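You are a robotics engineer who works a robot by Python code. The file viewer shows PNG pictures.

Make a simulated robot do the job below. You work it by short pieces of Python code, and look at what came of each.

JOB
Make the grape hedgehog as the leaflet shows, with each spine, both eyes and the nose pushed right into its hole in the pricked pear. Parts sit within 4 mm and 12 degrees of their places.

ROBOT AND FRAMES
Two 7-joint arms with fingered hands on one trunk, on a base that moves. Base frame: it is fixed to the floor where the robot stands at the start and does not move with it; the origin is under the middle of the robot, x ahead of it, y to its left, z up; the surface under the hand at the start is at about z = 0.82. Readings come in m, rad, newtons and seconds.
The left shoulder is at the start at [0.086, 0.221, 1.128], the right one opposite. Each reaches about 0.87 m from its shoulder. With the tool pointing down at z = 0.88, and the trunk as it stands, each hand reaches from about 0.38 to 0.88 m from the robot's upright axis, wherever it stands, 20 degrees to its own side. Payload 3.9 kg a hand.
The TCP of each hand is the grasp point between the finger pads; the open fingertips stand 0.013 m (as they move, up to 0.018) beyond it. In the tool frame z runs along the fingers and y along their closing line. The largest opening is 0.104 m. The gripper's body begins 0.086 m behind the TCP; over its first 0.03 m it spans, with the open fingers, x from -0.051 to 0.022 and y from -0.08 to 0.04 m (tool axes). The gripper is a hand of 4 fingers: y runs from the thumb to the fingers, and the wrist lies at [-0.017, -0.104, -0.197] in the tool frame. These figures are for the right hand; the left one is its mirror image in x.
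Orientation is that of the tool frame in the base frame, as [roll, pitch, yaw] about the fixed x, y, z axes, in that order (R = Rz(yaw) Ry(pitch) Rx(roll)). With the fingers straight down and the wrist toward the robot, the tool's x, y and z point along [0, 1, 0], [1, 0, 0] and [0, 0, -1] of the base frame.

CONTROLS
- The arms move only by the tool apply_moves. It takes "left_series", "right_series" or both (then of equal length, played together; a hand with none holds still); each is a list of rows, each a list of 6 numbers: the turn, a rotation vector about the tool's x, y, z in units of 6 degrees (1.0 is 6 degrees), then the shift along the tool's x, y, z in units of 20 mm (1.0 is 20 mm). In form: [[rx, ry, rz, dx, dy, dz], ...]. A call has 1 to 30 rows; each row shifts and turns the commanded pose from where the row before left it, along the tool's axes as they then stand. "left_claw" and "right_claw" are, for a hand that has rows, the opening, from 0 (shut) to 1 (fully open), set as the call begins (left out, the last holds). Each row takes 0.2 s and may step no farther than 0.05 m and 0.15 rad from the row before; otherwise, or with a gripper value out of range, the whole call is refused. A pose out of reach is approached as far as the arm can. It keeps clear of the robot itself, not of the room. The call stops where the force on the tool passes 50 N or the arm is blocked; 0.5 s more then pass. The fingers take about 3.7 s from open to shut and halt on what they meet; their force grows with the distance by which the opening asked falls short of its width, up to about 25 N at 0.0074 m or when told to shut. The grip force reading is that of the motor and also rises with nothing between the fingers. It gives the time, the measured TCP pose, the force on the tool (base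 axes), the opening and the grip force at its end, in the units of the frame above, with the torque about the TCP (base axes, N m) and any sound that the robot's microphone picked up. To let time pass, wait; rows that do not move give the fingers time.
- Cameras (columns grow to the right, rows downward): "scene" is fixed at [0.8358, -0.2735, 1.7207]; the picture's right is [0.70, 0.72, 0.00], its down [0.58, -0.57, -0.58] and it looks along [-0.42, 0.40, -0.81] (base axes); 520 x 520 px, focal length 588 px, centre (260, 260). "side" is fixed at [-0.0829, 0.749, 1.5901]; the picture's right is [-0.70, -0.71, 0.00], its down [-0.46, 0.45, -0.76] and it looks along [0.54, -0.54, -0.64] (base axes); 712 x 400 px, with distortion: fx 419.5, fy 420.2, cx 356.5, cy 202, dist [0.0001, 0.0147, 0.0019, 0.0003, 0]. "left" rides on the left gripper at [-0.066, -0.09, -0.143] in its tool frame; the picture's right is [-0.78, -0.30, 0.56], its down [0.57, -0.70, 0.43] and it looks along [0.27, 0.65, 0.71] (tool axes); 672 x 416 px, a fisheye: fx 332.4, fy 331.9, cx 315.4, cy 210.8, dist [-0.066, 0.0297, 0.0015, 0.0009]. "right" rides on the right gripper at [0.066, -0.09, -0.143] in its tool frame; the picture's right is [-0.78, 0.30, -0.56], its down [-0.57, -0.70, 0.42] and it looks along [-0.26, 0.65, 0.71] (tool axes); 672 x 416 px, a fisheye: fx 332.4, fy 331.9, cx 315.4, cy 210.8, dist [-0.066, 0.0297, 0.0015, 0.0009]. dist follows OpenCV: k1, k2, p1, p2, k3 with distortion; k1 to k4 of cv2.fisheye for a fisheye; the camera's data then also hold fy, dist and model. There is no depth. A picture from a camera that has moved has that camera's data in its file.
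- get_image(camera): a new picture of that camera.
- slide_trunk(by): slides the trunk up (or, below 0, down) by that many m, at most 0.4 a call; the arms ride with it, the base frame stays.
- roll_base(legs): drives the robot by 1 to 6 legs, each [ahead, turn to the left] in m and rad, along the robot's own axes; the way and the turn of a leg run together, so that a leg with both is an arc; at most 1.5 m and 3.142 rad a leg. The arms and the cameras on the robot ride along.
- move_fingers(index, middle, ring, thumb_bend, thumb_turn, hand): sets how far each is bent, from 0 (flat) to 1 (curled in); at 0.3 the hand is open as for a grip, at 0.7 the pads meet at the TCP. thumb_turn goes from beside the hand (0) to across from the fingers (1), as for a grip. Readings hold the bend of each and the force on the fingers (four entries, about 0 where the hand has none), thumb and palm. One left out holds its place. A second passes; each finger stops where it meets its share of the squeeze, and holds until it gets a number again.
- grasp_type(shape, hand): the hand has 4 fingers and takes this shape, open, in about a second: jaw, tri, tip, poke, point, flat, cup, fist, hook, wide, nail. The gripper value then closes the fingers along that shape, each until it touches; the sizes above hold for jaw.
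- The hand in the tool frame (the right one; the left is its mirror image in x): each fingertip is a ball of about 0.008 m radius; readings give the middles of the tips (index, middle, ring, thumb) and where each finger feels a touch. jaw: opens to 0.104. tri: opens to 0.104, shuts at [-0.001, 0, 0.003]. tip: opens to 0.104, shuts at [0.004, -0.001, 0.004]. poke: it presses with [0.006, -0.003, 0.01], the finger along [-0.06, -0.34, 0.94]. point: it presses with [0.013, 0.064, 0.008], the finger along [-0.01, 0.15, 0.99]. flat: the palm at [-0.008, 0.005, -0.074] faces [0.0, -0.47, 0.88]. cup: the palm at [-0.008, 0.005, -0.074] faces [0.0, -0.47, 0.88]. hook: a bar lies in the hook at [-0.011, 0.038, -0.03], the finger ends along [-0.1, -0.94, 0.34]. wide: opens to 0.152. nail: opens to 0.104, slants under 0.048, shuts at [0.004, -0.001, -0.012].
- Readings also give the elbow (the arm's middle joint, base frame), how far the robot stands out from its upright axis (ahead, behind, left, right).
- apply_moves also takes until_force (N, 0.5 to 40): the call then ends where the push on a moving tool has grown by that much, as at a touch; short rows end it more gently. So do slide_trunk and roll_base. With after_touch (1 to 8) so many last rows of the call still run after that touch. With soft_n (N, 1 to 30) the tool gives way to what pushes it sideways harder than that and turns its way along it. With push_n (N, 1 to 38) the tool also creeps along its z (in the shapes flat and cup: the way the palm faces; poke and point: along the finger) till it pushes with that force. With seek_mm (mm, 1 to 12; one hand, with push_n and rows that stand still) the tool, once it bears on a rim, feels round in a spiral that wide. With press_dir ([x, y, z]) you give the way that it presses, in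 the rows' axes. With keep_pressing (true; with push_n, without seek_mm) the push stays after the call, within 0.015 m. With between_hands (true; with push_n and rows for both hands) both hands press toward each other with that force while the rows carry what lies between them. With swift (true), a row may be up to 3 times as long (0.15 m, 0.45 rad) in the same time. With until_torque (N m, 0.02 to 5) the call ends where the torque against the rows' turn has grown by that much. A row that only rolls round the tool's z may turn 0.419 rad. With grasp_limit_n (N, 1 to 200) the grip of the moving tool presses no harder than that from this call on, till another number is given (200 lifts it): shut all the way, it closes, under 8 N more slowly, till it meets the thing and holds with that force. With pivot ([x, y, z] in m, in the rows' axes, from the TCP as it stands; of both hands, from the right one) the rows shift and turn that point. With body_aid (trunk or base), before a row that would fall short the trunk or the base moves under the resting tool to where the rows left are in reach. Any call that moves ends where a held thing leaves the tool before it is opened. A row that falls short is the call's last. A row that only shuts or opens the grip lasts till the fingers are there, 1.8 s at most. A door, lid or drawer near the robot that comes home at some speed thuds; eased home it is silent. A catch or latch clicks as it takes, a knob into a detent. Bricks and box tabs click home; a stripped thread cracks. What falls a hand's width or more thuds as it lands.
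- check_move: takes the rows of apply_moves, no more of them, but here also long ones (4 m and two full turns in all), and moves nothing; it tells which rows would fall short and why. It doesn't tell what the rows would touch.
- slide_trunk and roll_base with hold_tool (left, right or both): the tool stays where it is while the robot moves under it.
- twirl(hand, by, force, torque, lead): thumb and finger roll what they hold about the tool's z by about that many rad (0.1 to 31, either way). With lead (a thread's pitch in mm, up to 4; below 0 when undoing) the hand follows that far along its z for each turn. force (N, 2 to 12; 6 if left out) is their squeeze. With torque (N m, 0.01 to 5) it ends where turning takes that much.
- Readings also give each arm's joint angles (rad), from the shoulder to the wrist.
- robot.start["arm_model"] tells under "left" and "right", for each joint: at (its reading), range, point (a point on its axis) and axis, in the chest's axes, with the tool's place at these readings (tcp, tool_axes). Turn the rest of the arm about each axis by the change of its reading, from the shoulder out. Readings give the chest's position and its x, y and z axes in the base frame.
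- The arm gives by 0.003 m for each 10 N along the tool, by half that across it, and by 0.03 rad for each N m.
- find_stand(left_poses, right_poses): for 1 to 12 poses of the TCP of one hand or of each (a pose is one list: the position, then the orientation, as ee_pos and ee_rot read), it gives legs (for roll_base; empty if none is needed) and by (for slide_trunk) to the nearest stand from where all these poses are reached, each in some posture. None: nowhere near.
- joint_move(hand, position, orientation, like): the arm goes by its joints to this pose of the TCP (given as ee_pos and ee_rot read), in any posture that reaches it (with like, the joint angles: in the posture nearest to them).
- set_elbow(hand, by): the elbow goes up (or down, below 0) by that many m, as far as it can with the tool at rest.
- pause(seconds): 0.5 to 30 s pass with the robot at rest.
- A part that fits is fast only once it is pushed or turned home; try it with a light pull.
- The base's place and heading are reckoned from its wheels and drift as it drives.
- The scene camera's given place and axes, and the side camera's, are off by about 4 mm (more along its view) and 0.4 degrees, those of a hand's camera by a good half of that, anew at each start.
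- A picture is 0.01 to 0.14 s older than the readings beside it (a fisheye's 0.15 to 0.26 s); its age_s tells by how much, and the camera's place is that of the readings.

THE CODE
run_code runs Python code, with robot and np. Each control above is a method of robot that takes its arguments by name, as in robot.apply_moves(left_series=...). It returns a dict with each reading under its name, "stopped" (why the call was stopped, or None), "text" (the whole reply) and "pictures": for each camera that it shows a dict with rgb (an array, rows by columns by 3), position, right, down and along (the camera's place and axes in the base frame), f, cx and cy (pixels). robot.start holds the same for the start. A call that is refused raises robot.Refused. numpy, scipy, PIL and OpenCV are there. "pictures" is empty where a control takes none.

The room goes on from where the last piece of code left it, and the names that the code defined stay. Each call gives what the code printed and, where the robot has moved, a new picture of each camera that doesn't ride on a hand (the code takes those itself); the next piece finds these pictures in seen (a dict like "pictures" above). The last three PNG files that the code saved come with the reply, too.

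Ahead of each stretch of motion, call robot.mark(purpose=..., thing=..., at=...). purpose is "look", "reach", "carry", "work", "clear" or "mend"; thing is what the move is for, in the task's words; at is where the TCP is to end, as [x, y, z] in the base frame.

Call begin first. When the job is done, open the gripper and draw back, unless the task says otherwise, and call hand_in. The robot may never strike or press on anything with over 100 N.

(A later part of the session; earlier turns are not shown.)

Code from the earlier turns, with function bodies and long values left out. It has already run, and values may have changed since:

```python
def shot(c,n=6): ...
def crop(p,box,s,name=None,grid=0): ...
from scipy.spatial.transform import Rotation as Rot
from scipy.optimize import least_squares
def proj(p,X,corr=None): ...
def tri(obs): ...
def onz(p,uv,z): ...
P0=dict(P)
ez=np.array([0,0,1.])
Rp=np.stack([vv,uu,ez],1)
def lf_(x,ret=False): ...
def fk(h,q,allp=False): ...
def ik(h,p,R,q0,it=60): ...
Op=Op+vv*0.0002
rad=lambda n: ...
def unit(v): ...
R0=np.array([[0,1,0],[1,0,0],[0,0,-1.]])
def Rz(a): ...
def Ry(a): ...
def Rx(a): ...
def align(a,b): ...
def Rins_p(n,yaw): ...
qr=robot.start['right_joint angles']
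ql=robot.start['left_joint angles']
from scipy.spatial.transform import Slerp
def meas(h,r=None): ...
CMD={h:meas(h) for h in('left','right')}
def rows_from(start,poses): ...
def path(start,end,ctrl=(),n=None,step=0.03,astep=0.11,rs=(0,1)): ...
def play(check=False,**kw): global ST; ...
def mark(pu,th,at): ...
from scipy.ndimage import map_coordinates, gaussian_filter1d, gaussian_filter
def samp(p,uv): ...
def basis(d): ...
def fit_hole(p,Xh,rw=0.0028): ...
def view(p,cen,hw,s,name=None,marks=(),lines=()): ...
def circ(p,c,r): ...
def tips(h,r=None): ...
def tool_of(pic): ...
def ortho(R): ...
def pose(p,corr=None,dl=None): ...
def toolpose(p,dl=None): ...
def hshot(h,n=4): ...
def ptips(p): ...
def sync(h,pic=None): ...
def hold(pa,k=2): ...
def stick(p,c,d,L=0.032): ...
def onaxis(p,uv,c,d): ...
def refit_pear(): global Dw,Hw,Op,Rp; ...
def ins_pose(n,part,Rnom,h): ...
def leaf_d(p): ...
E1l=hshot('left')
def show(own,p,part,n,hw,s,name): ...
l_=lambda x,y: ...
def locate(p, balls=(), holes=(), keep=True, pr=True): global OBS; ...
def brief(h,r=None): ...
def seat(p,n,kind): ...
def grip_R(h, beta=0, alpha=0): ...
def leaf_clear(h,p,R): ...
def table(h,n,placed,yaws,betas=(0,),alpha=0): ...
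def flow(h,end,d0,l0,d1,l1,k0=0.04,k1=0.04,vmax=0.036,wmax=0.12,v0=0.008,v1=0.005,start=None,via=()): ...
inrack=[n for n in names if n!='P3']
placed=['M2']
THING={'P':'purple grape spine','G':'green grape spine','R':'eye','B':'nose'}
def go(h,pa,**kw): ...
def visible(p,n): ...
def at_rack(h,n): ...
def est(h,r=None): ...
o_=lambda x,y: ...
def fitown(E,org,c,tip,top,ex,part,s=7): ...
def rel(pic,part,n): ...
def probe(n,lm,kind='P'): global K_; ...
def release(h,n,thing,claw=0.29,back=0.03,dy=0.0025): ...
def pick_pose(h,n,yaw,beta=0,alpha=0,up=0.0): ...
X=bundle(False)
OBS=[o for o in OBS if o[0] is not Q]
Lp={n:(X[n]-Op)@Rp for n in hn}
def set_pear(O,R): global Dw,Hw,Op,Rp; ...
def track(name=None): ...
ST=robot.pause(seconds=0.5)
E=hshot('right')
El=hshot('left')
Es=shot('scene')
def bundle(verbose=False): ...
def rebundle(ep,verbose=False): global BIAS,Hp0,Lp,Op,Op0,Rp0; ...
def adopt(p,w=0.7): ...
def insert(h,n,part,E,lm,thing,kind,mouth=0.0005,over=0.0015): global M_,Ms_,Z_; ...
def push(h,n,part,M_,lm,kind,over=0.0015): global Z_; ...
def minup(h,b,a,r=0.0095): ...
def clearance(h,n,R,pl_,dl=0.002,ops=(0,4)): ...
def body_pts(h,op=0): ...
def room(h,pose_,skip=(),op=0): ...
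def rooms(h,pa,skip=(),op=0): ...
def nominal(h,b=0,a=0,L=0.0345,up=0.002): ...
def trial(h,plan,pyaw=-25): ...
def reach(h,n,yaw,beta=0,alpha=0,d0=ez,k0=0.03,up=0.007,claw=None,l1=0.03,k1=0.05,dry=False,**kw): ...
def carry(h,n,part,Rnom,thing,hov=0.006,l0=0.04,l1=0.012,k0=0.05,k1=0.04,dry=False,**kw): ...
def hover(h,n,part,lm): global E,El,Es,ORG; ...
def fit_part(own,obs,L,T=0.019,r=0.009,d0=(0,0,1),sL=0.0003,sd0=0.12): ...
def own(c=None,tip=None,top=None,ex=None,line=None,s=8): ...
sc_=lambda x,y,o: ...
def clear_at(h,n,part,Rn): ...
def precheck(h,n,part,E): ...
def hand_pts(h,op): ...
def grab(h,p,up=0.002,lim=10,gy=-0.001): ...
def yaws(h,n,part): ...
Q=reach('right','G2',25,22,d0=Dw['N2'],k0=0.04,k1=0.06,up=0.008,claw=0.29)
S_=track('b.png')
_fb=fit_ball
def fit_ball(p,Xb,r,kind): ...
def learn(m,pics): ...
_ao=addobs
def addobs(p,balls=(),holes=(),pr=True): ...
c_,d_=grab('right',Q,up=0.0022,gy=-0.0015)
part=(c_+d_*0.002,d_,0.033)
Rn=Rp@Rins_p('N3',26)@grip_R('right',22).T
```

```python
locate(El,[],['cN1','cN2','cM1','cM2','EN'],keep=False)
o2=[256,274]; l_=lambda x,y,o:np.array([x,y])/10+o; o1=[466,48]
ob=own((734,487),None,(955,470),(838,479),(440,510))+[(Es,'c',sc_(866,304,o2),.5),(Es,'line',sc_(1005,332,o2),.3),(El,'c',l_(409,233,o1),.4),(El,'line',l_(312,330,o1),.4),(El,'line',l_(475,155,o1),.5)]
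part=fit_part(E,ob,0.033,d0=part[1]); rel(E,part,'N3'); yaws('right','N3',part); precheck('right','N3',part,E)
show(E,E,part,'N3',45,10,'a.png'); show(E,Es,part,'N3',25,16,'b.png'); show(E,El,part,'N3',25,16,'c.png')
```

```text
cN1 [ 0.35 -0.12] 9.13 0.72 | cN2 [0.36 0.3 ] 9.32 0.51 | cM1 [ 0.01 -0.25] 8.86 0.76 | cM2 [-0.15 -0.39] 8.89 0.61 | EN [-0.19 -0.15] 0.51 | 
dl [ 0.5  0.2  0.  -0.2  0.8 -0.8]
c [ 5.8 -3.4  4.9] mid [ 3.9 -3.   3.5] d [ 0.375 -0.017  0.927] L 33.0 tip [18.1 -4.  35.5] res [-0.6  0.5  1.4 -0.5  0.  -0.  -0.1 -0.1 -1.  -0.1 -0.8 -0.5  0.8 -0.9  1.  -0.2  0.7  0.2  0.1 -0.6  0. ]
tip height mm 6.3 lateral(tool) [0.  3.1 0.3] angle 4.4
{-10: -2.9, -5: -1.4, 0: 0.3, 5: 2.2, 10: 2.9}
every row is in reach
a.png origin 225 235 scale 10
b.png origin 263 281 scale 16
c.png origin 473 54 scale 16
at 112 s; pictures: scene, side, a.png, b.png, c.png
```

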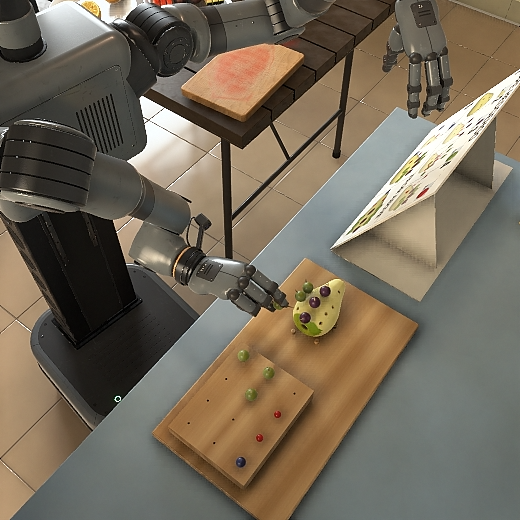

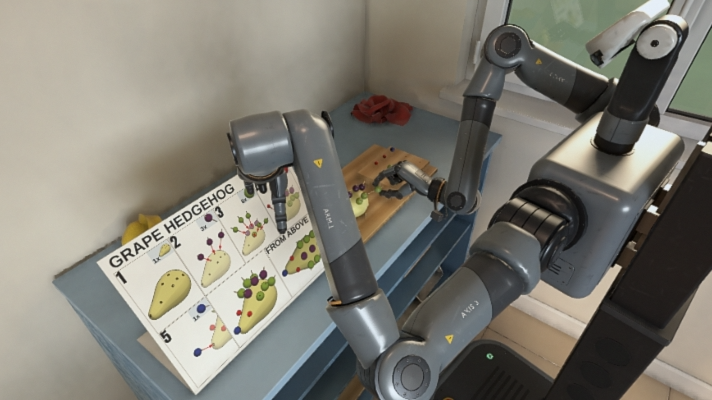

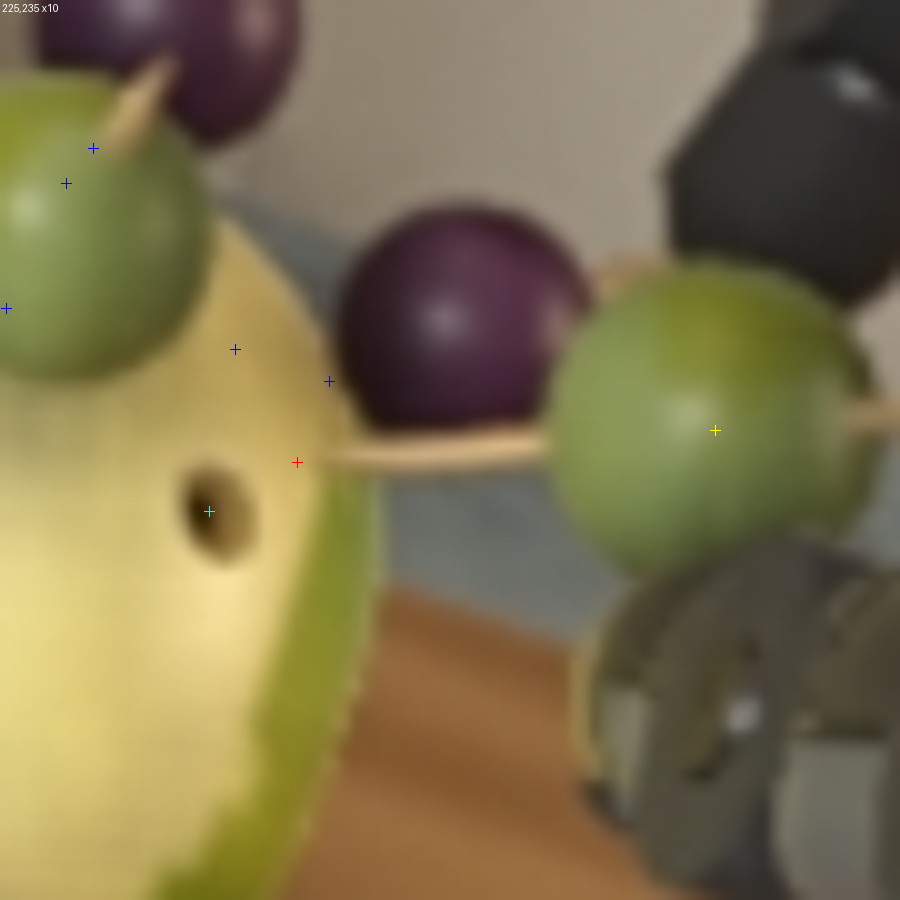

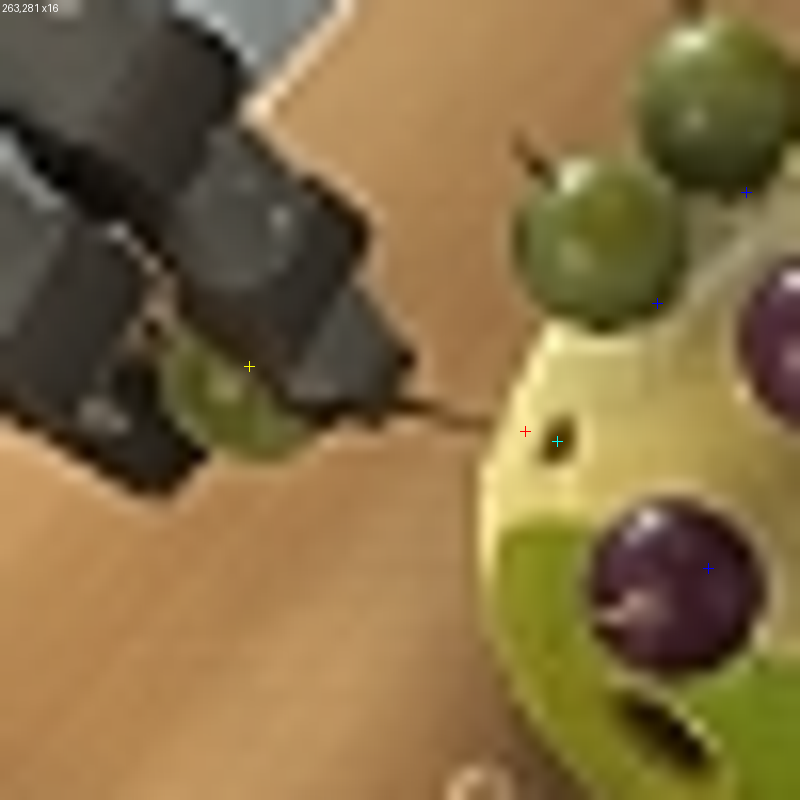

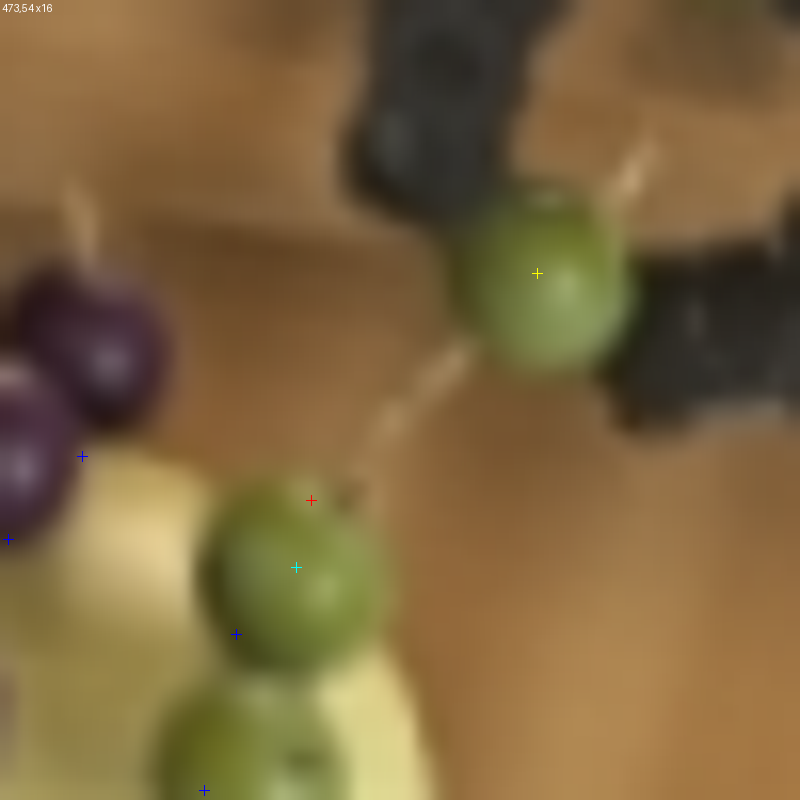

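```python
print(ST['right_joint angles'])
def insert(h,n,part,E,lm,thing,kind='*',mouth=0.001,over=0.001,turn=0):
    global M_,Z_,Ms_
    sync(h,E); Rn=Rot.from_rotvec(Dw[n]*np.radians(turn)).as_matrix()@CMD[h][1]; depth=part[2]-rad(n)-0.0005; h0=rel(E,part,n)[0]
    t=play(**{h:[ins_pose(n,part,Rn,z) for z in(mouth,-0.01,-depth-.002)]},check=True).split('\n')[0]; assert t.startswith('every'),t
    adopt(E); mark('work',thing,ins_pose(n,part,Rn,-depth)[0])
    pe,Re=ins_pose(n,part,Rn,mouth); tl=part[0]+part[1]*part[2]; t0=CMD[h][0]+CMD[h][1]@tl; t1=pe+Re@tl; sl=Slerp([0,1],Rot.from_matrix([CMD[h][1],Re]))
    k=max(2,int(np.ceil(Rot.from_matrix(CMD[h][1].T@Re).magnitude()/0.07)))
    pa=[(t0+(t1-t0)*u-sl(u).as_matrix()@tl,sl(u).as_matrix()) for u in np.arange(1,k+1)/k]
    play(**{h:hold(pa,2)})
    M_=hshot(h); locate(M_,[],lm,keep=False); h1,lat=rel(M_,part,n); show(M_,M_,part,n,60,7,'a.png'); Ms_=shot('scene',3); show(M_,Ms_,part,n,30,12,'c.png')
    assert lat<0.0015 and h1>-0.003
    push(h,n,part,M_,lm,kind,over)
insert('right','N3',part,E,['cN2','cN1','cM2'],THING['G'],turn=7)
```

```text
[2.08, 0.201, -2.098, 2.058, -2.861, 1.689, -0.34]
tip height mm 6.3 lateral(tool) [0.  3.1 0.3] angle 4.4
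Traceback (most recent call last):
  File "code59", line 15, in <module>
    insert('right','N3',part,E,['cN2','cN1','cM2'],THING['G'],turn=7)
    ~~~~~~^^^^^^^^^^^^^^^^^^^^^^^^^^^^^^^^^^^^^^^^^^^^^^^^^^^^^^^^^^^
  File "code59", line 6, in insert
    t=play(**{h:[ins_pose(n,part,Rn,z) for z in(mouth,-0.01,-depth-.002)]},check=True).split('\n')[0]; assert t.startswith('every'),t
                                                                                                              ~~~~~~~~~~~~^^^^^^^^^
AssertionError: right hand would fall short: row 3 (row 3: the arm would meet the robot's body; short by 0.005 m and 0.0 rad; another posture of the arm reaches the last pose; with body_aid the robot looks for a place from which the rows are in reach)
at 112 s; pictures: scene, side
```

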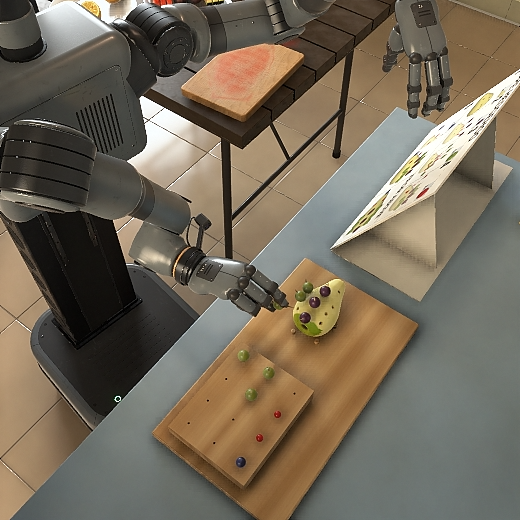

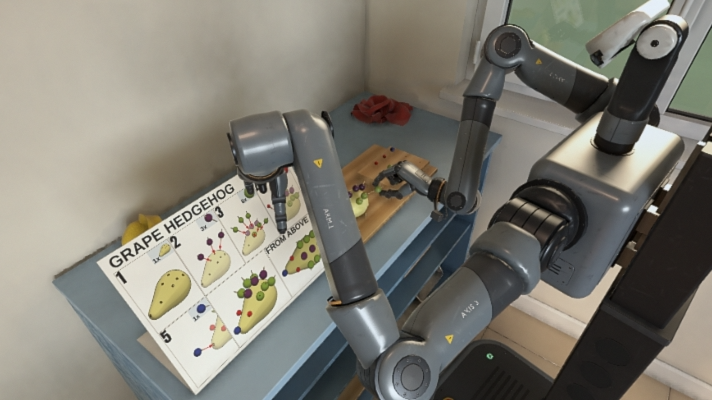

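```python
sync('right',E)
for turn in (0,2,3,4,5):
    Rn=Rot.from_rotvec(Dw['N3']*np.radians(turn)).as_matrix()@CMD['right'][1]
    p,R=ins_pose('N3',part,Rn,-0.023); sh=R@[0,-0.004,0]
    print(turn,[round(room('right',(p+sh,R),op=o)['spines']*1000,1) for o in(0,2,4,7)],[play(right=[ins_pose('N3',part,Rn,z) for z in(0.001,-0.005,-0.01,-0.015,-0.02,dd)],check=True).split('\n')[0][:110] for dd in(-0.025,-0.03)])
```

```text
0 [np.float64(3.1), np.float64(1.9), np.float64(1.1), np.float64(0.3)] ['every row is in reach', 'every row is in reach']
2 [np.float64(3.4), np.float64(2.4), np.float64(1.6), np.float64(1.1)] ['every row is in reach', 'every row is in reach']
3 [np.float64(3.5), np.float64(2.6), np.float64(1.9), np.float64(1.4)] ['every row is in reach', 'every row is in reach']
4 [np.float64(3.7), np.float64(2.8), np.float64(2.2), np.float64(1.8)] ['every row is in reach', 'every row is in reach']
5 [np.float64(3.9), np.float64(3.1), np.float64(2.5), np.float64(2.2)] ['every row is in reach', 'every row is in reach']
at 112 s; pictures: scene, side
```

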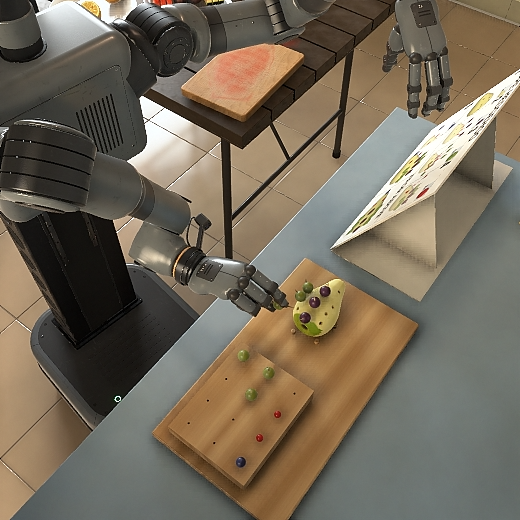

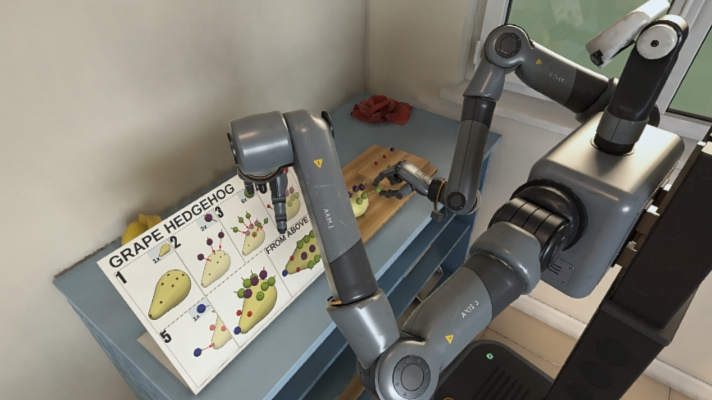

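```python
insert('right','N3',part,E,['cN2','cN1','cM2'],THING['G'],turn=2)
print(ST['right_joint angles'])
```

```text
tip height mm 6.3 lateral(tool) [0.  3.1 0.3] angle 4.4
right t 112.5 stop None pos [0.5028 0.0907 0.9037] err(tool) mm [-0.  -0.5 -0.8] rot [-0.1 -0.1 -0. ] Ftool [-0.1 -0.   0.9] w 0.014 gf 4.6 [3.6, 0.0, 0.1, 0.0, 3.6, 0.0] tips [0.0079, 0.0121, 0.0037] [-0.0002, -0.0181, 0.0033]
   ['right_touch: [[0.0071, 0.0062, 0.0055], -, -, [0.0023, -0.0121, 0.0042]]']
cN2 [-0.39  0.63] 9.43 0.82 | cN1 [ 0.02 -0.34] 9.42 0.82 | cM2 [ 0.26 -0.2 ] 9.15 0.8 | 
dl [-0.   0.   0.   0.2 -0.2  0.3]
tip height mm 2.0 lateral(tool) [ 0.1 -0.2 -0. ] angle 0.1
a.png origin 210 220 scale 7
c.png origin 260 276 scale 12
right t 114.7 stop None pos [0.516  0.1088 0.89  ] err(tool) mm [ 1.4 -0.7 -0.1] rot [-0.2 -0.   0.1] Ftool [-0.4 -0.3 -1. ] w 0.0131 gf 4.5 [3.9, 0.1, 0.0, 0.1, 4.0, 0.0] tips [0.0079, 0.0121, 0.0037] [-0.0006, -0.0166, 0.0031]
   ['right_touch: [[0.0072, 0.0058, 0.0053], -, -, [0.0013, -0.0112, 0.0042]]']
cN2 [-0.31  0.68] 9.46 0.66 | cN1 [ 0.06 -0.51] 9.44 0.86 | cM2 [-0.06 -0.12] 9.21 0.76 | 
dl [-0.   0.  -0.   0.2 -0.9  0.4]
tip height mm -23.7 lateral(tool) [ 0.6 -0.2 -0.3] angle 0.2
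right N3 centre above hole mm 9.6 off axis 0.1 r 9.3 q 0.61
b.png origin 195 205 scale 7
[2.084, 0.162, -2.115, 1.965, -2.859, 1.559, -0.384]
at 115 s; pictures: scene, side, a.png, c.png, b.png
```

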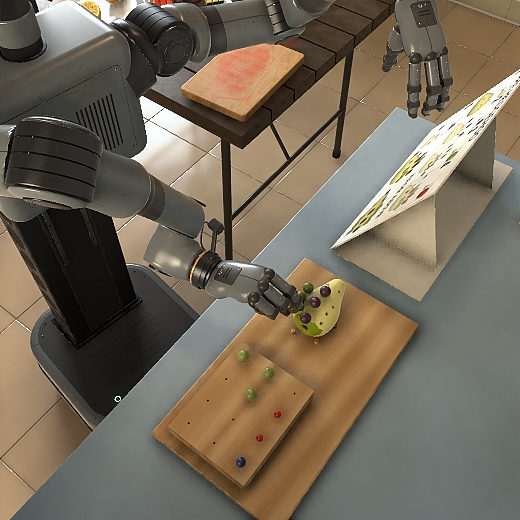

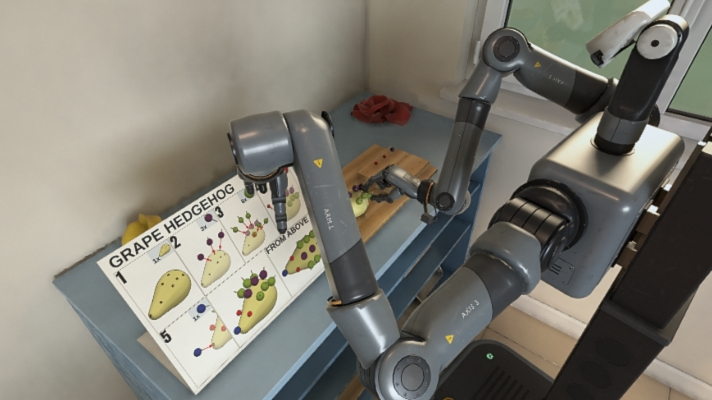

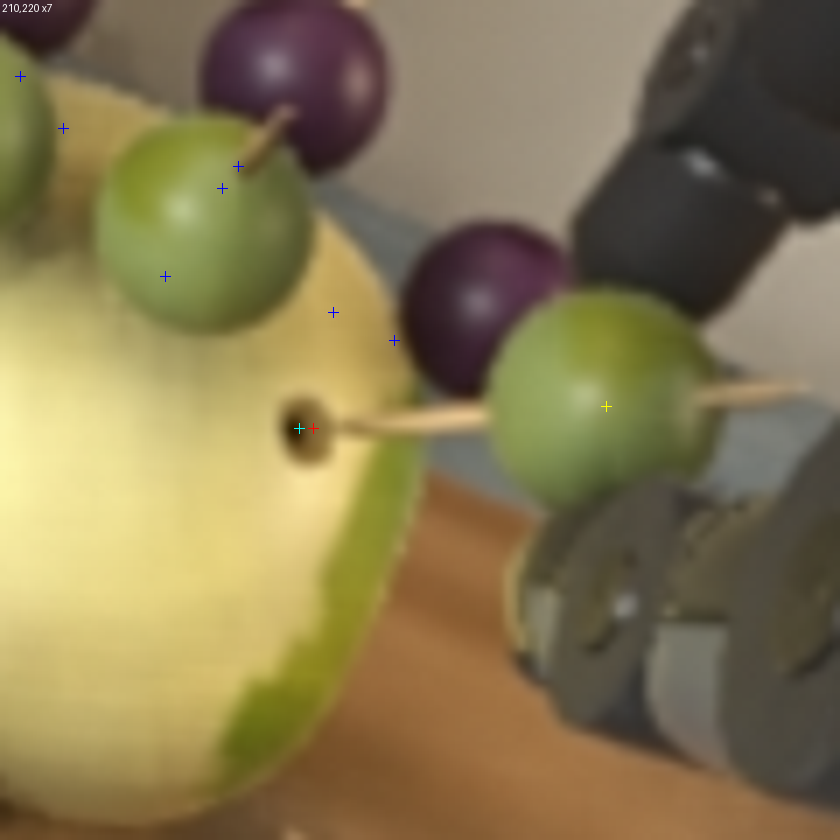

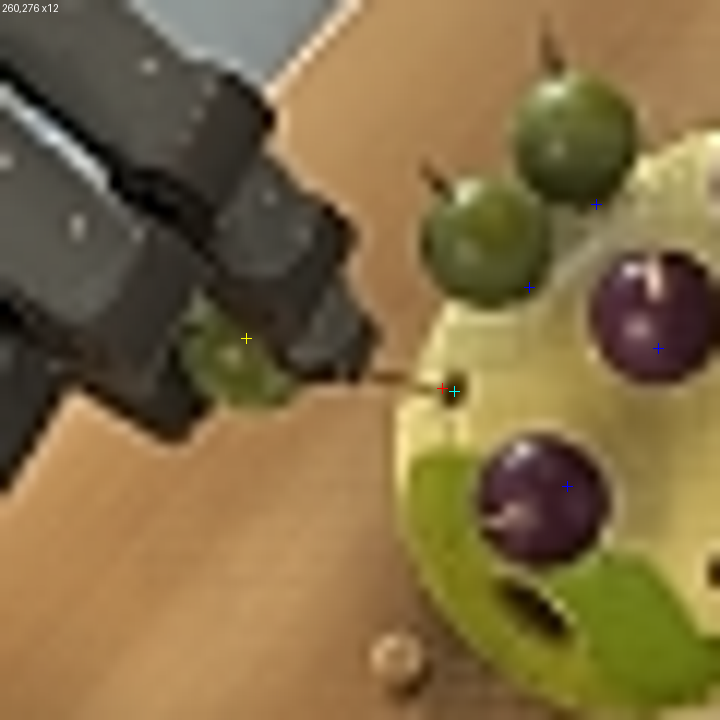

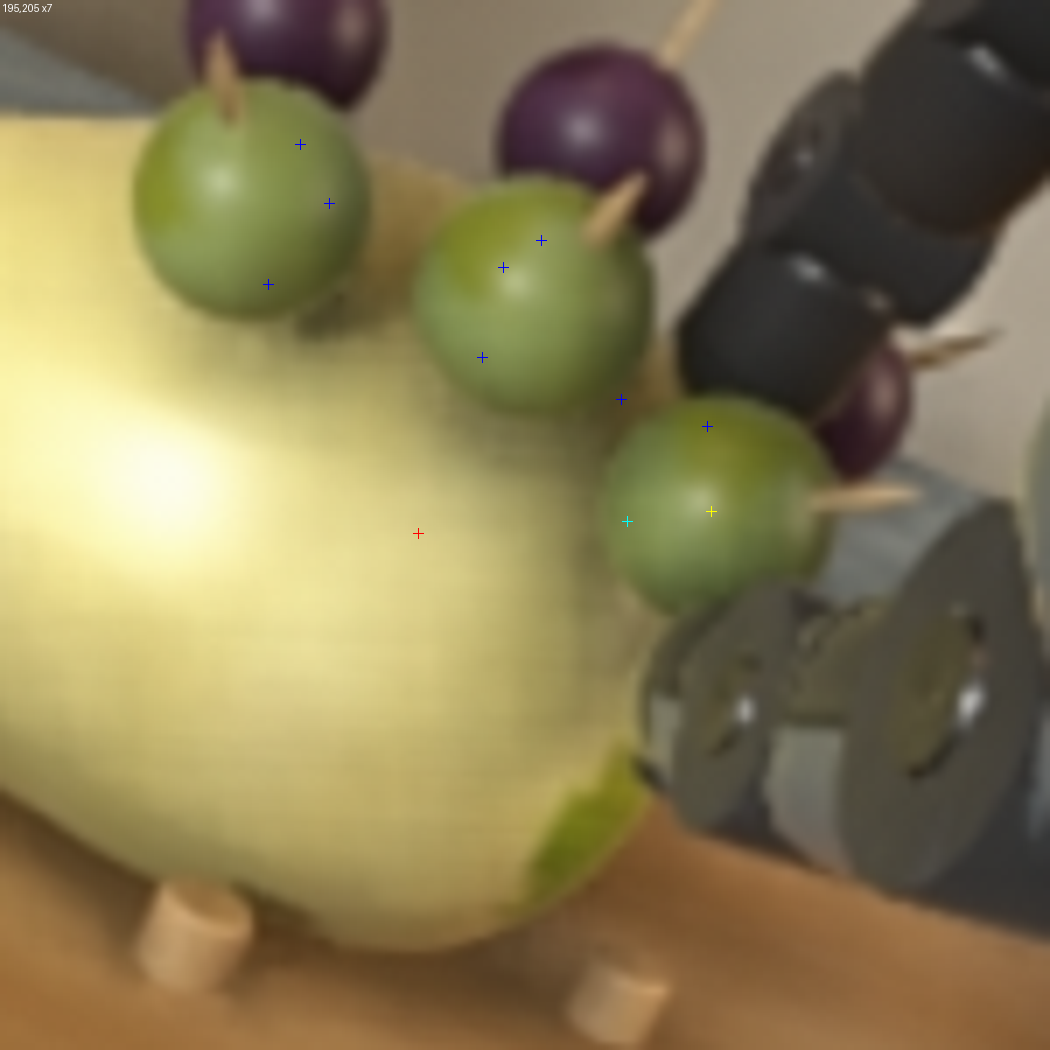

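```python
release('right','N3',THING['G'],claw=0.25,dy=-0.002)
L2=hshot('right'); locate(L2,[],['cN2','cN1','cM2'],keep=False); seat(L2,'N3','*')
print('table corner',onz(P0['side'],(501,135),0.82),'floor/wall',onz(P0['side'],(500,300),0),onz(P0['side'],(580,345),0),'back wall',onz(P0['side'],(360,90),0.82),onz(P0['side'],(53,277),0.82))
G_=['M1','M2','M3','N1','N2','N3','F1','F2','F3']
table('left','EN',G_,[-45,-30,-15,0,15],(20,30)); table('left','EF',G_+['EN'],[-45,-30,-15,0,15],(20,30)); table('left','NO',G_+['EN','EF'],[-30,-15,0,15,30],(30,40,50))
table('left','F1',G_[:6],[-50,-45,25,30,35],(20,35))
sync('left')
trial('left',[('G1','F1',-47,35),('G5','F2',-40,18),('G6','F3',-27,18)],-30)
trial('left',[('G1','F1',30,20),('G5','F2',-40,18),('G6','F3',-27,18)],-20)
trial('left',[('R1','EF',-15,30),('R2','EN',-15,30),('B','NO',0,40)],-20)
```

```text
right t 117.2 stop None pos [0.4993 0.0886 0.9042] err(tool) mm [ 1.  -0.7  0.3] rot [-0.1 -0.   0.1] Ftool [0.3 0.7 0.2] w 0.0245 gf 0.0 [0.0, 0.0, 0.1, 0.0, 0.1, 0.1] tips [0.0088, 0.0199, 0.0055] [0.0007, -0.0226, 0.0029]
cN2 [-0.36  0.36] 9.5 0.76 | cN1 [ 0.39 -0.26] 9.48 0.74 | cM2 [-0.03 -0.26] 9.14 0.78 | 
dl [-0.   0.  -0.  -0.1 -0.3 -0.3]
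right N3 centre above hole mm 10.0 off axis 0.4 r 9.5 q 0.71
table corner [ 0.4766 -0.5167  0.82  ] floor/wall [ 0.3059 -0.56    0.    ] [-0.0481 -0.5952  0.    ] back wall [ 1.0834 -0.4196  0.82  ] [0.8809 0.8035 0.82  ]
left EN b 20 -45:0.1/0.13j4  -30:2.8/0.17j4  -15:6.5/0.19j4  0:14.0/0.22j4  15:10.1/0.27j4
left EN b 30 -45:-0.7/0.24j4  -30:1.0/0.25j4  -15:3.4/0.27j4  0:10.0/0.32j4  15:5.2/0.19j6
left EF b 20 -45:2.2/0.61j6L0  -30:8.2/0.52j6L20  -15:5.9/0.42j6  0:6.4/0.32j6  15:5.4/0.22j6
left EF b 30 -45:-1.2/0.52j4L21  -30:5.6/0.51j6  -15:6.2/0.38j6  0:5.8/0.28j6  15:2.8/0.19j6
left NO b 30 -30:17.8/0.16j4L-25  -15:20.0/0.16j4L-25  0:20.0/0.19j4L-25  15:19.2/0.25j4L-31  30:15.5/0.36j4L-39
left NO b 40 -30:18.0/0.12j4L-25  -15:20.0/0.13j4L-25  0:20.0/0.18j4L-25  15:19.0/0.26j4L-30  30:16.0/0.40j4L-42
left NO b 50 -30:18.1/0.11j4L-17  -15:20.0/0.12j4L-18  0:20.0/0.17j4L-20  15:17.7/0.28j4L-23  30:15.9/0.35j6L-28
left F1 b 20 -50:4.8/0.67j6L-15  -45:3.5/0.65j6L-6  25:2.1/0.17j6  30:3.7/0.13j6  35:5.2/0.09j6
left F1 b 35 -50:4.6/0.54j4L27  -45:3.3/0.55j4  25:1.0/0.10j6  30:2.8/0.06j6  35:4.2/0.00j6
[('G1', 'F1', -47, 35), ('G5', 'F2', -40, 18), ('G6', 'F3', -27, 18)] left hand would fall short: row 1, 2, 3, 4, 5, 6, 7, 8, 9, 10, 11, 12 (row 1: the arm would meet the other arm; short by 0.141 m and 0.192 rad; another posture of the arm reaches the last pose; with body_aid the robot looks for a place from which the rows are in reach)
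[('G1', 'F1', 30, 20), ('G5', 'F2', -40, 18), ('G6', 'F3', -27, 18)] left hand would fall short: row 1, 2, 3, 4, 5, 6, 7, 8, 9, 10, 11, 12 (row 1: joint 1, 2 at its end (1 is at the shoulder); short by 0.121 m and 0.157 rad; another posture of the arm reaches the last pose; with body_aid the robot looks for a place from which the rows are in reach)
[('R1', 'EF', -15, 30), ('R2', 'EN', -15, 30), ('B', 'NO', 0, 40)] left hand would fall short: row 7, 8, 9, 10 (row 7: the arm would meet the other arm; short by 0.241 m and 0.559 rad; another posture of the arm reaches the last pose; with body_aid the robot looks for a place from which the rows are in reach)
at 117 s; pictures: scene, side
```

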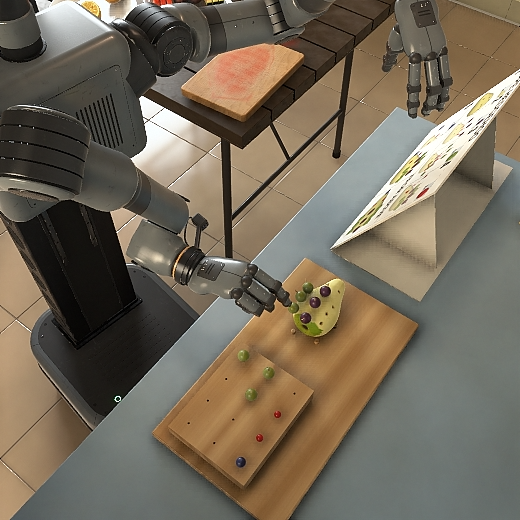

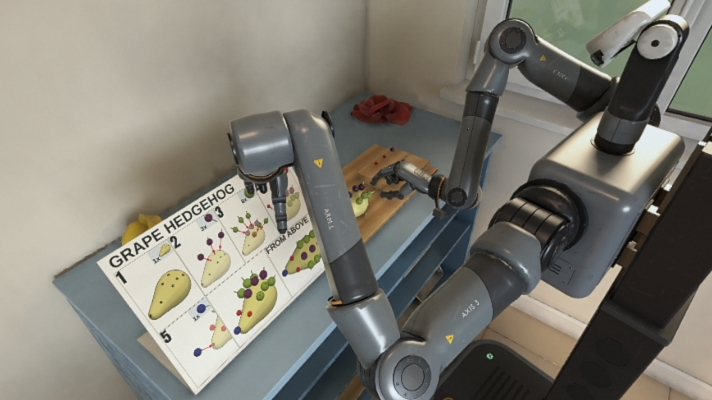

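```python
LT,r1=tri([(E1l,np.array([611,143])/2),(P0['left'],np.array([331,576])/1.8),(P0['side'],np.array([767,28])/4+[90,140])])
LB,r2=tri([(E1l,np.array([983,434])/2),(P0['scene'],np.array([522,36])/9+[272,245])]); print(LT,r1,LB,r2)
le=unit(LT-LB); lu=unit(np.array([-0.152,0.988,0])); ln=np.cross(le,lu); LLen=np.linalg.norm(LT-LB); print(le@lu,ln)
def body_pts(h,op=0):
    b=[[.066,-.09,-.143,.028],[.072,-.105,-.16,.028],[-.017,-.104,-.197,.055],[-.017,-.071,-.153,.045],[-.017,-.05,-.125,.036],[0,-.03,-.055,.018],[0,-.025,-.08,.024]]
    for xx in(-.035,-.014,.007):
        for yy,zz in((.018,-.066),(0,-.085),(-.02,-.105)): b.append([xx,yy,zz,.018])
    for xx in(-.036,-.011): b+=[[xx,.03,-.04,.013],[xx,.012,-.028,.011]]
    return np.r_[hand_pts(h,op),np.array(b)*[1 if h=='right' else -1,1,1,1]]
def leaf_clear(h,p,R):
    o=body_pts(h,5); q_=p+o[:,:3]@R.T-LB; a=q_@le
    return (np.sqrt(np.maximum(-(q_@lu),0)**2+np.maximum(np.maximum(-a,a-LLen),0)**2+(q_@ln)**2)-o[:,3]-0.003).min()
for h,bs in(('left',(40,50,60)),('right',(-20,-35))):
    for b in bs:
        out=[]
        for yaw in (-75,-60,-45,-30,-15,0,15,30,45,60):
            pt=nominal(h,b,L=0.021,up=0.003); Rn=Rp@Rins_p('NO',yaw)@grip_R(h,b).T; ps_=[ins_pose('NO',pt,Rn,z) for z in(0.005,-0.013)]
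            rm=rooms(h,ps_); q,e,m=ik(h,*ps_[0],ql if h=='left' else qr,40)
            out.append(f"{yaw}:L{rm['leaf']:.0f}/s{rm['spines']:.0f}/{m:.2f}{'!' if e>.002 else ''}")
        print(h,b,'  '.join(out))
for b in (50,60):
    print([(y,rooms('left',[pick_pose('left','B',y,b,up=.003)],inrack)['rack'],rooms('left',[pick_pose('left','B',y,b,up=.003)],inrack)['board'],np.round(ik('left',*pick_pose('left','B',y,b),ql)[1:],2).tolist()) for y in(-110,-90,-70,-50,-30)])
print(ST['right_elbow'],ST['stands out'])
```

```text
[0.5997 0.3105 1.0841] [-0.3382 -0.1175  0.1163  0.0462  0.2931  0.299 ] [0.4513 0.2865 0.8238] [ 0.0744 -0.0109  0.0979  0.0096]
0.003918994367137419 [-0.8559 -0.1317  0.5001]
left 40 -75:L-13/s42/0.32  -60:L-13/s42/0.23  -45:L-15/s45/0.17  -30:L-18/s48/0.14  -15:L-21/s53/0.15  0:L-18/s54/0.19  15:L-14/s50/0.28  30:L-12/s46/0.39  45:L-20/s44/0.33  60:L-21/s43/0.27
left 50 -75:L-5/s41/0.36  -60:L-4/s40/0.26  -45:L-3/s42/0.17  -30:L-7/s46/0.13  -15:L-12/s48/0.14  0:L-16/s48/0.20  15:L-14/s40/0.30  30:L-11/s37/0.32  45:L-12/s38/0.28  60:L-7/s41/0.23
left 60 -75:L-2/s39/0.41  -60:L-1/s36/0.30  -45:L-1/s36/0.19  -30:L0/s39/0.14  -15:L1/s37/0.15  0:L-3/s39/0.21  15:L-4/s30/0.28  30:L-1/s27/0.27  45:L2/s30/0.25  60:L5/s38/0.18
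right -20 -75:L-21/s43/0.00!  -60:L-31/s45/0.00!  -45:L-15/s42/0.00!  -30:L-4/s34/0.00!  -15:L-6/s32/0.00!  0:L-12/s29/0.00!  15:L-18/s32/0.00!  30:L-17/s40/0.00!  45:L-14/s48/0.00!  60:L-19/s45/0.00!
right -35 -75:L-10/s41/0.00!  -60:L-2/s32/0.00!  -45:L6/s30/0.00!  -30:L12/s20/0.00!  -15:L10/s15/0.02  0:L4/s18/0.11  15:L-1/s22/0.11  30:L-3/s30/0.00!  45:L-13/s39/0.00!  60:L-23/s45/0.00!
[(-110, 1.0, 26.8, [0.0, 0.83]), (-90, 1.0, 26.8, [0.0, 0.85]), (-70, 1.0, 26.8, [0.0, 0.71]), (-50, 1.0, 26.8, [0.0, 0.5]), (-30, 1.0, 26.8, [0.0, 0.26])]
[(-110, -12.3, 9.5, [0.0, 0.88]), (-90, 1.8, 9.5, [0.0, 0.85]), (-70, 1.8, 9.5, [0.0, 0.67]), (-50, 1.8, 9.5, [0.0, 0.44]), (-30, 1.8, 9.5, [0.0, 0.12])]
[0.34, -0.1249, 1.2688] [0.526, 0.235, 0.571, 0.292]
at 117 s; pictures: none, as the robot has not moved
```

```python
sync('right'); parkR=(np.array([0.72,-0.30,1.14]),Rz(5)@R0)
pa=flow('right',parkR,unit(Dw['N3']+ez*0.7),0,[-0.5,0.8,-0.3],0,k0=0.07,k1=0.1,vmax=0.042,v0=0.012,v1=0.012)
print(len(pa),rooms('right',pa,op=5))
mark('clear',THING['G'],parkR[0]); go('right',pa); print(ST['right_elbow'],ST['stands out'])
sync('left'); S_=track('b.png')
table('left','F1',G_[:6],[-50,-45,25,30,35],(20,35)); table('left','EF',G_,[-30,-15,0,15],(20,30)); table('left','EN',G_+['EF'],[-15,0,15],(20,30))
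trial('left',[('G1','F1',-47,35),('G5','F2',-40,18),('G6','F3',-27,18)],-45)
trial('left',[('G1','F1',30,20),('G5','F2',-40,18),('G6','F3',-27,10)],-45)
trial('left',[('R1','EF',-15,25),('R2','EN',0,25),('B','NO',-20,58)],-55)
```

```text
18 {'board': 55.2, 'rack': 62.3, 'parts': 52.2, 'spines': 19.6, 'leaf': 193.9}
right hand would fall short: row 17, 18 (row 17: joint 7 at its end (1 is at the shoulder); short by 0.013 m and 0.017 rad; another posture of the arm reaches the last pose; with body_aid the robot looks for a place from which the rows are in reach)
right fingertips at the last pose, as now bent (base frame): [[0.741, -0.29, 1.134], [0.719, -0.312, 1.185], [0.717, -0.331, 1.193], [0.7, -0.303, 1.136]]
Traceback (most recent call last):
  File "code64", line 5, in <module>
    mark('clear',THING['G'],parkR[0]); go('right',pa); print(ST['right_elbow'],ST['stands out'])
                                       ~~^^^^^^^^^^^^
  File "code32", line 23, in go
    if not t.startswith('every'): print(t); raise RuntimeError('not in reach')
                                            ^^^^^^^^^^^^^^^^^^^^^^^^^^^^^^^^^^
RuntimeError: not in reach
at 117 s; pictures: scene, side
```

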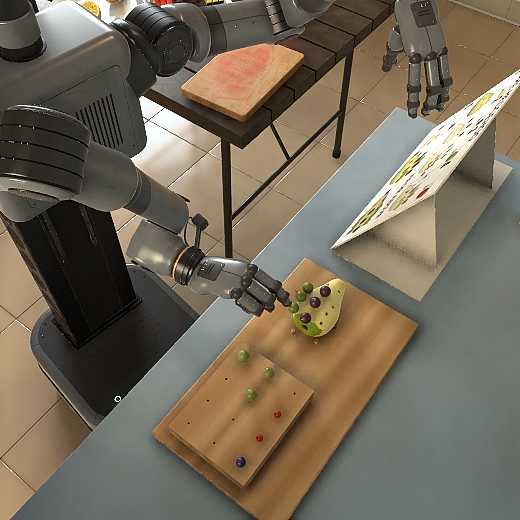

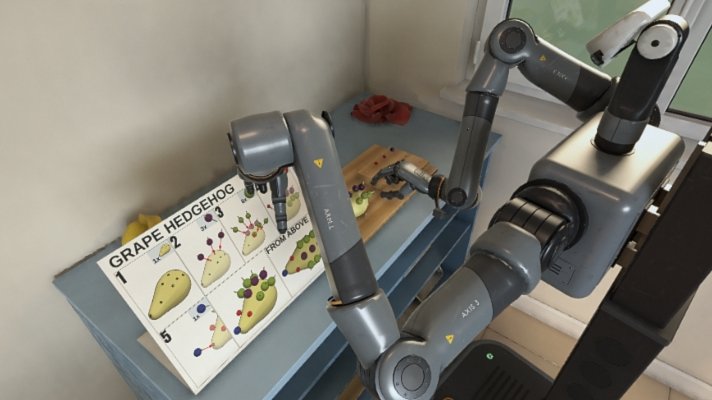

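```python
for pit,yw in ((20,10),(25,0),(15,-10)):
    parkR=(np.array([0.74,-0.28,1.17]),Rz(yw)@Ry(-pit)@R0)
    pa=flow('right',parkR,unit(Dw['N3']+ez*0.7),0,[-0.5,0.8,-0.3],0,k0=0.07,k1=0.1,vmax=0.042,v0=0.012,v1=0.012)
    t=play(right=pa,check=True).split('\n')[0]; print(pit,yw,t)
    if t.startswith('every'): break
print(len(pa),rooms('right',pa,op=5))
mark('clear',THING['G'],parkR[0]); go('right',pa); print(ST['right_elbow'],ST['stands out'])
sync('left'); S_=track('b.png')
table('left','F1',G_[:6],[-50,-45,25,30,35],(20,35)); table('left','EF',G_,[-30,-15,0,15],(20,30)); table('left','EN',G_+['EF'],[-15,0,15],(20,30))
trial('left',[('G1','F1',-47,35),('G5','F2',-40,18),('G6','F3',-27,18)],-45)
trial('left',[('G1','F1',30,20),('G5','F2',-40,18),('G6','F3',-27,10)],-45)
trial('left',[('R1','EF',-15,25),('R2','EN',0,25),('B','NO',-20,58)],-55)
```

```text
20 10 right hand would fall short: row 18 (row 18: joint 7 at its end (1 is at the shoulder); short by 0.007 m and 0.017 rad; another posture of the arm reaches the last pose; with body_aid the robot looks for a place from which the rows are in reach)
25 0 every row is in reach
18 {'board': 55.5, 'rack': 63.5, 'parts': 52.5, 'spines': 19.3, 'leaf': 193.9}
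right t 121.3 stop None pos [ 0.7419 -0.2807  1.1683] err(tool) mm [-0.8  1.   2.3] rot [0.1 0.2 0.2] Ftool [0.3 1.1 1. ] w 0.0245 gf 0.0 [0.0, 0.0, 0.0, 0.0, 0.0, 0.0] tips [0.0088, 0.0199, 0.0055] [0.0007, -0.0226, 0.0029]
[0.2399, -0.41, 1.3021] [0.774, 0.235, 0.571, 0.486]
pear moved [0.8 3.9 1. ] ['F1', 'F2', 'F3', 'EF'] 0.24
b.png origin 272 245 scale 9
left F1 b 20 -50:4.8/0.67j6L-18  -45:3.5/0.65j6L-9  25:2.1/0.17j6  30:3.7/0.13j6  35:5.2/0.09j6
left F1 b 35 -50:4.6/0.54j4L26  -45:3.3/0.55j4  25:1.0/0.10j6  30:2.8/0.05j6  35:4.2/0.00j6
left EF b 20 -30:8.5/0.52j6L20  -15:14.8/0.42j6  0:9.8/0.31j6  15:5.4/0.22j6
left EF b 30 -30:5.6/0.50j6  -15:10.8/0.38j6  0:5.8/0.28j6  15:2.8/0.19j6
left EN b 20 -15:6.5/0.20j4  0:6.4/0.23j4  15:7.2/0.28j4
left EN b 30 -15:3.4/0.28j4  0:6.6/0.33j4  15:5.2/0.19j6
[('G1', 'F1', -47, 35), ('G5', 'F2', -40, 18), ('G6', 'F3', -27, 18)] left hand would fall short: row 1, 2, 3, 4, 5, 6, 7, 8, 9, 10, 11, 12 (row 1: joint 1, 4 at its end (1 is at the shoulder); short by 0.245 m and 0.314 rad; another posture of the arm reaches the last pose; with body_aid the robot looks for a place from which the rows are in reach)
[('G1', 'F1', 30, 20), ('G5', 'F2', -40, 18), ('G6', 'F3', -27, 10)] every row is in reach
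[('R1', 'EF', -15, 25), ('R2', 'EN', 0, 25), ('B', 'NO', -20, 58)] every row is in reach
at 121 s; pictures: scene, side, b.png
```

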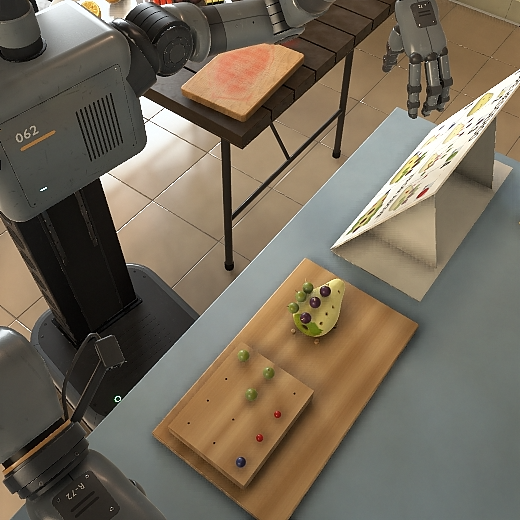

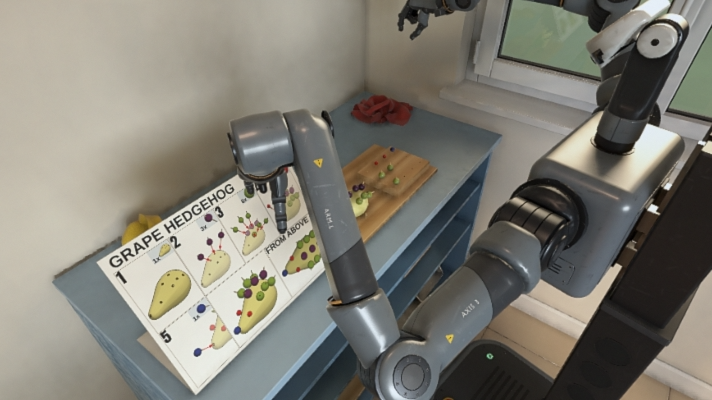

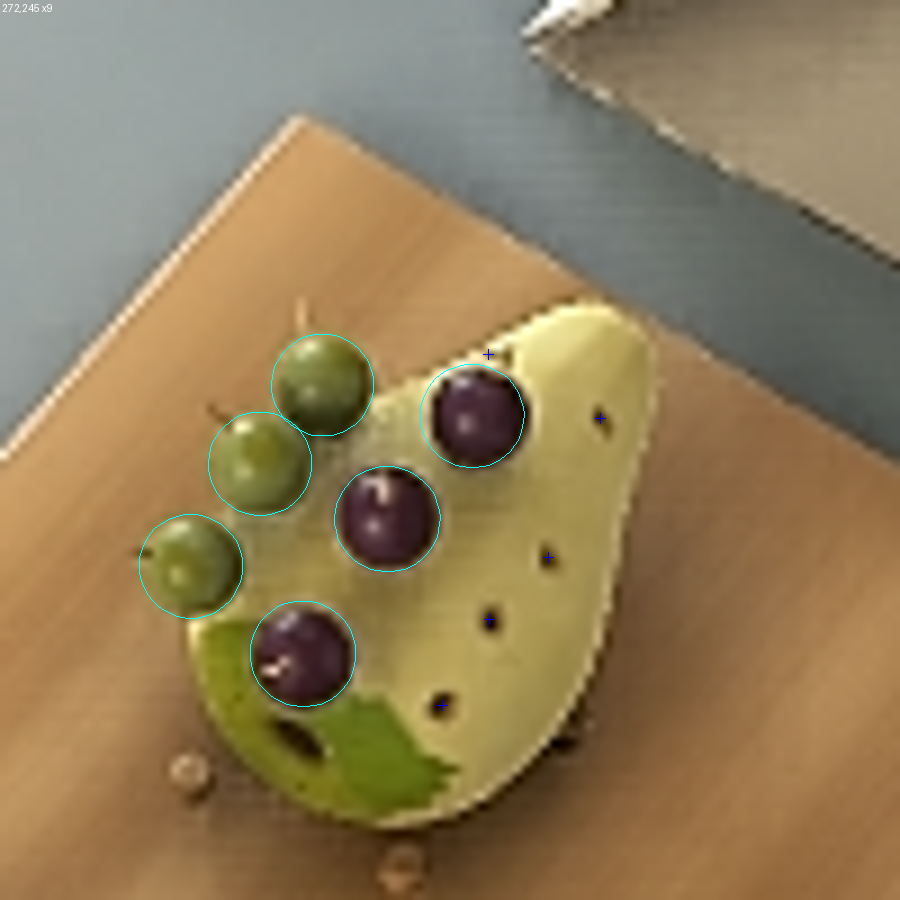

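```python
learn('N3',[S_]); print()
def tail(h,n,yaw,b,g_,pyaw,L=0.033):
    pt=nominal(h,b,L=L); Rn=Rp@Rins_p(n,yaw)@grip_R(h,b).T
    return [pick_pose(h,g_,pyaw,b,up=.06),ins_pose(n,pt,Rn,0.02),ins_pose(n,pt,Rn,-L+rad(n)-.003)]
for g_,pyaw,b,yaw in (('G5',-35,35,-47),('G6',-40,35,-47),('G5',-20,20,30)):
    pa=reach('left',g_,pyaw,b,d0=[0.2,-1,0.15],k0=0.2,k1=0.08,up=0.009,dry=True,via=[np.array([0.58,0.12,1.1])],vmax=0.042)
    print(play(left=pa+tail('left','F1',yaw,b,g_,pyaw),check=True).split('\n')[0])
Rr_=hshot('right'); crop(Rr_,(0,0,672,416),1.5,'a.png')
```

```text
N3 1 [ 0.3  0.1 -0.1] 
21 [1.098, 1.101, 1.103, 1.105, 1.106, 1.105, 1.102, 1.095, 1.085, 1.071, 1.053, 1.033, 1.011, 0.988, 0.966, 0.945, 0.925, 0.909, 0.895, 0.885, 0.879] {'board': 33.2, 'rack': 7.5, 'parts': 8.3, 'spines': 71.0, 'leaf': 89.2}
every row is in reach
22 [1.098, 1.101, 1.103, 1.105, 1.106, 1.106, 1.103, 1.097, 1.088, 1.076, 1.061, 1.043, 1.024, 1.004, 0.983, 0.963, 0.943, 0.925, 0.908, 0.895, 0.885, 0.879] {'board': 33.2, 'rack': 7.4, 'parts': 18.0, 'spines': 102.6, 'leaf': 89.1}
every row is in reach
21 [1.098, 1.101, 1.103, 1.105, 1.106, 1.105, 1.102, 1.095, 1.085, 1.071, 1.053, 1.032, 1.011, 0.988, 0.966, 0.945, 0.925, 0.909, 0.895, 0.885, 0.879] {'board': 33.4, 'rack': 7.7, 'parts': 12.3, 'spines': 57.1, 'leaf': 84.6}
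every row is in reach
at 121 s; pictures: scene, side, a.png
```

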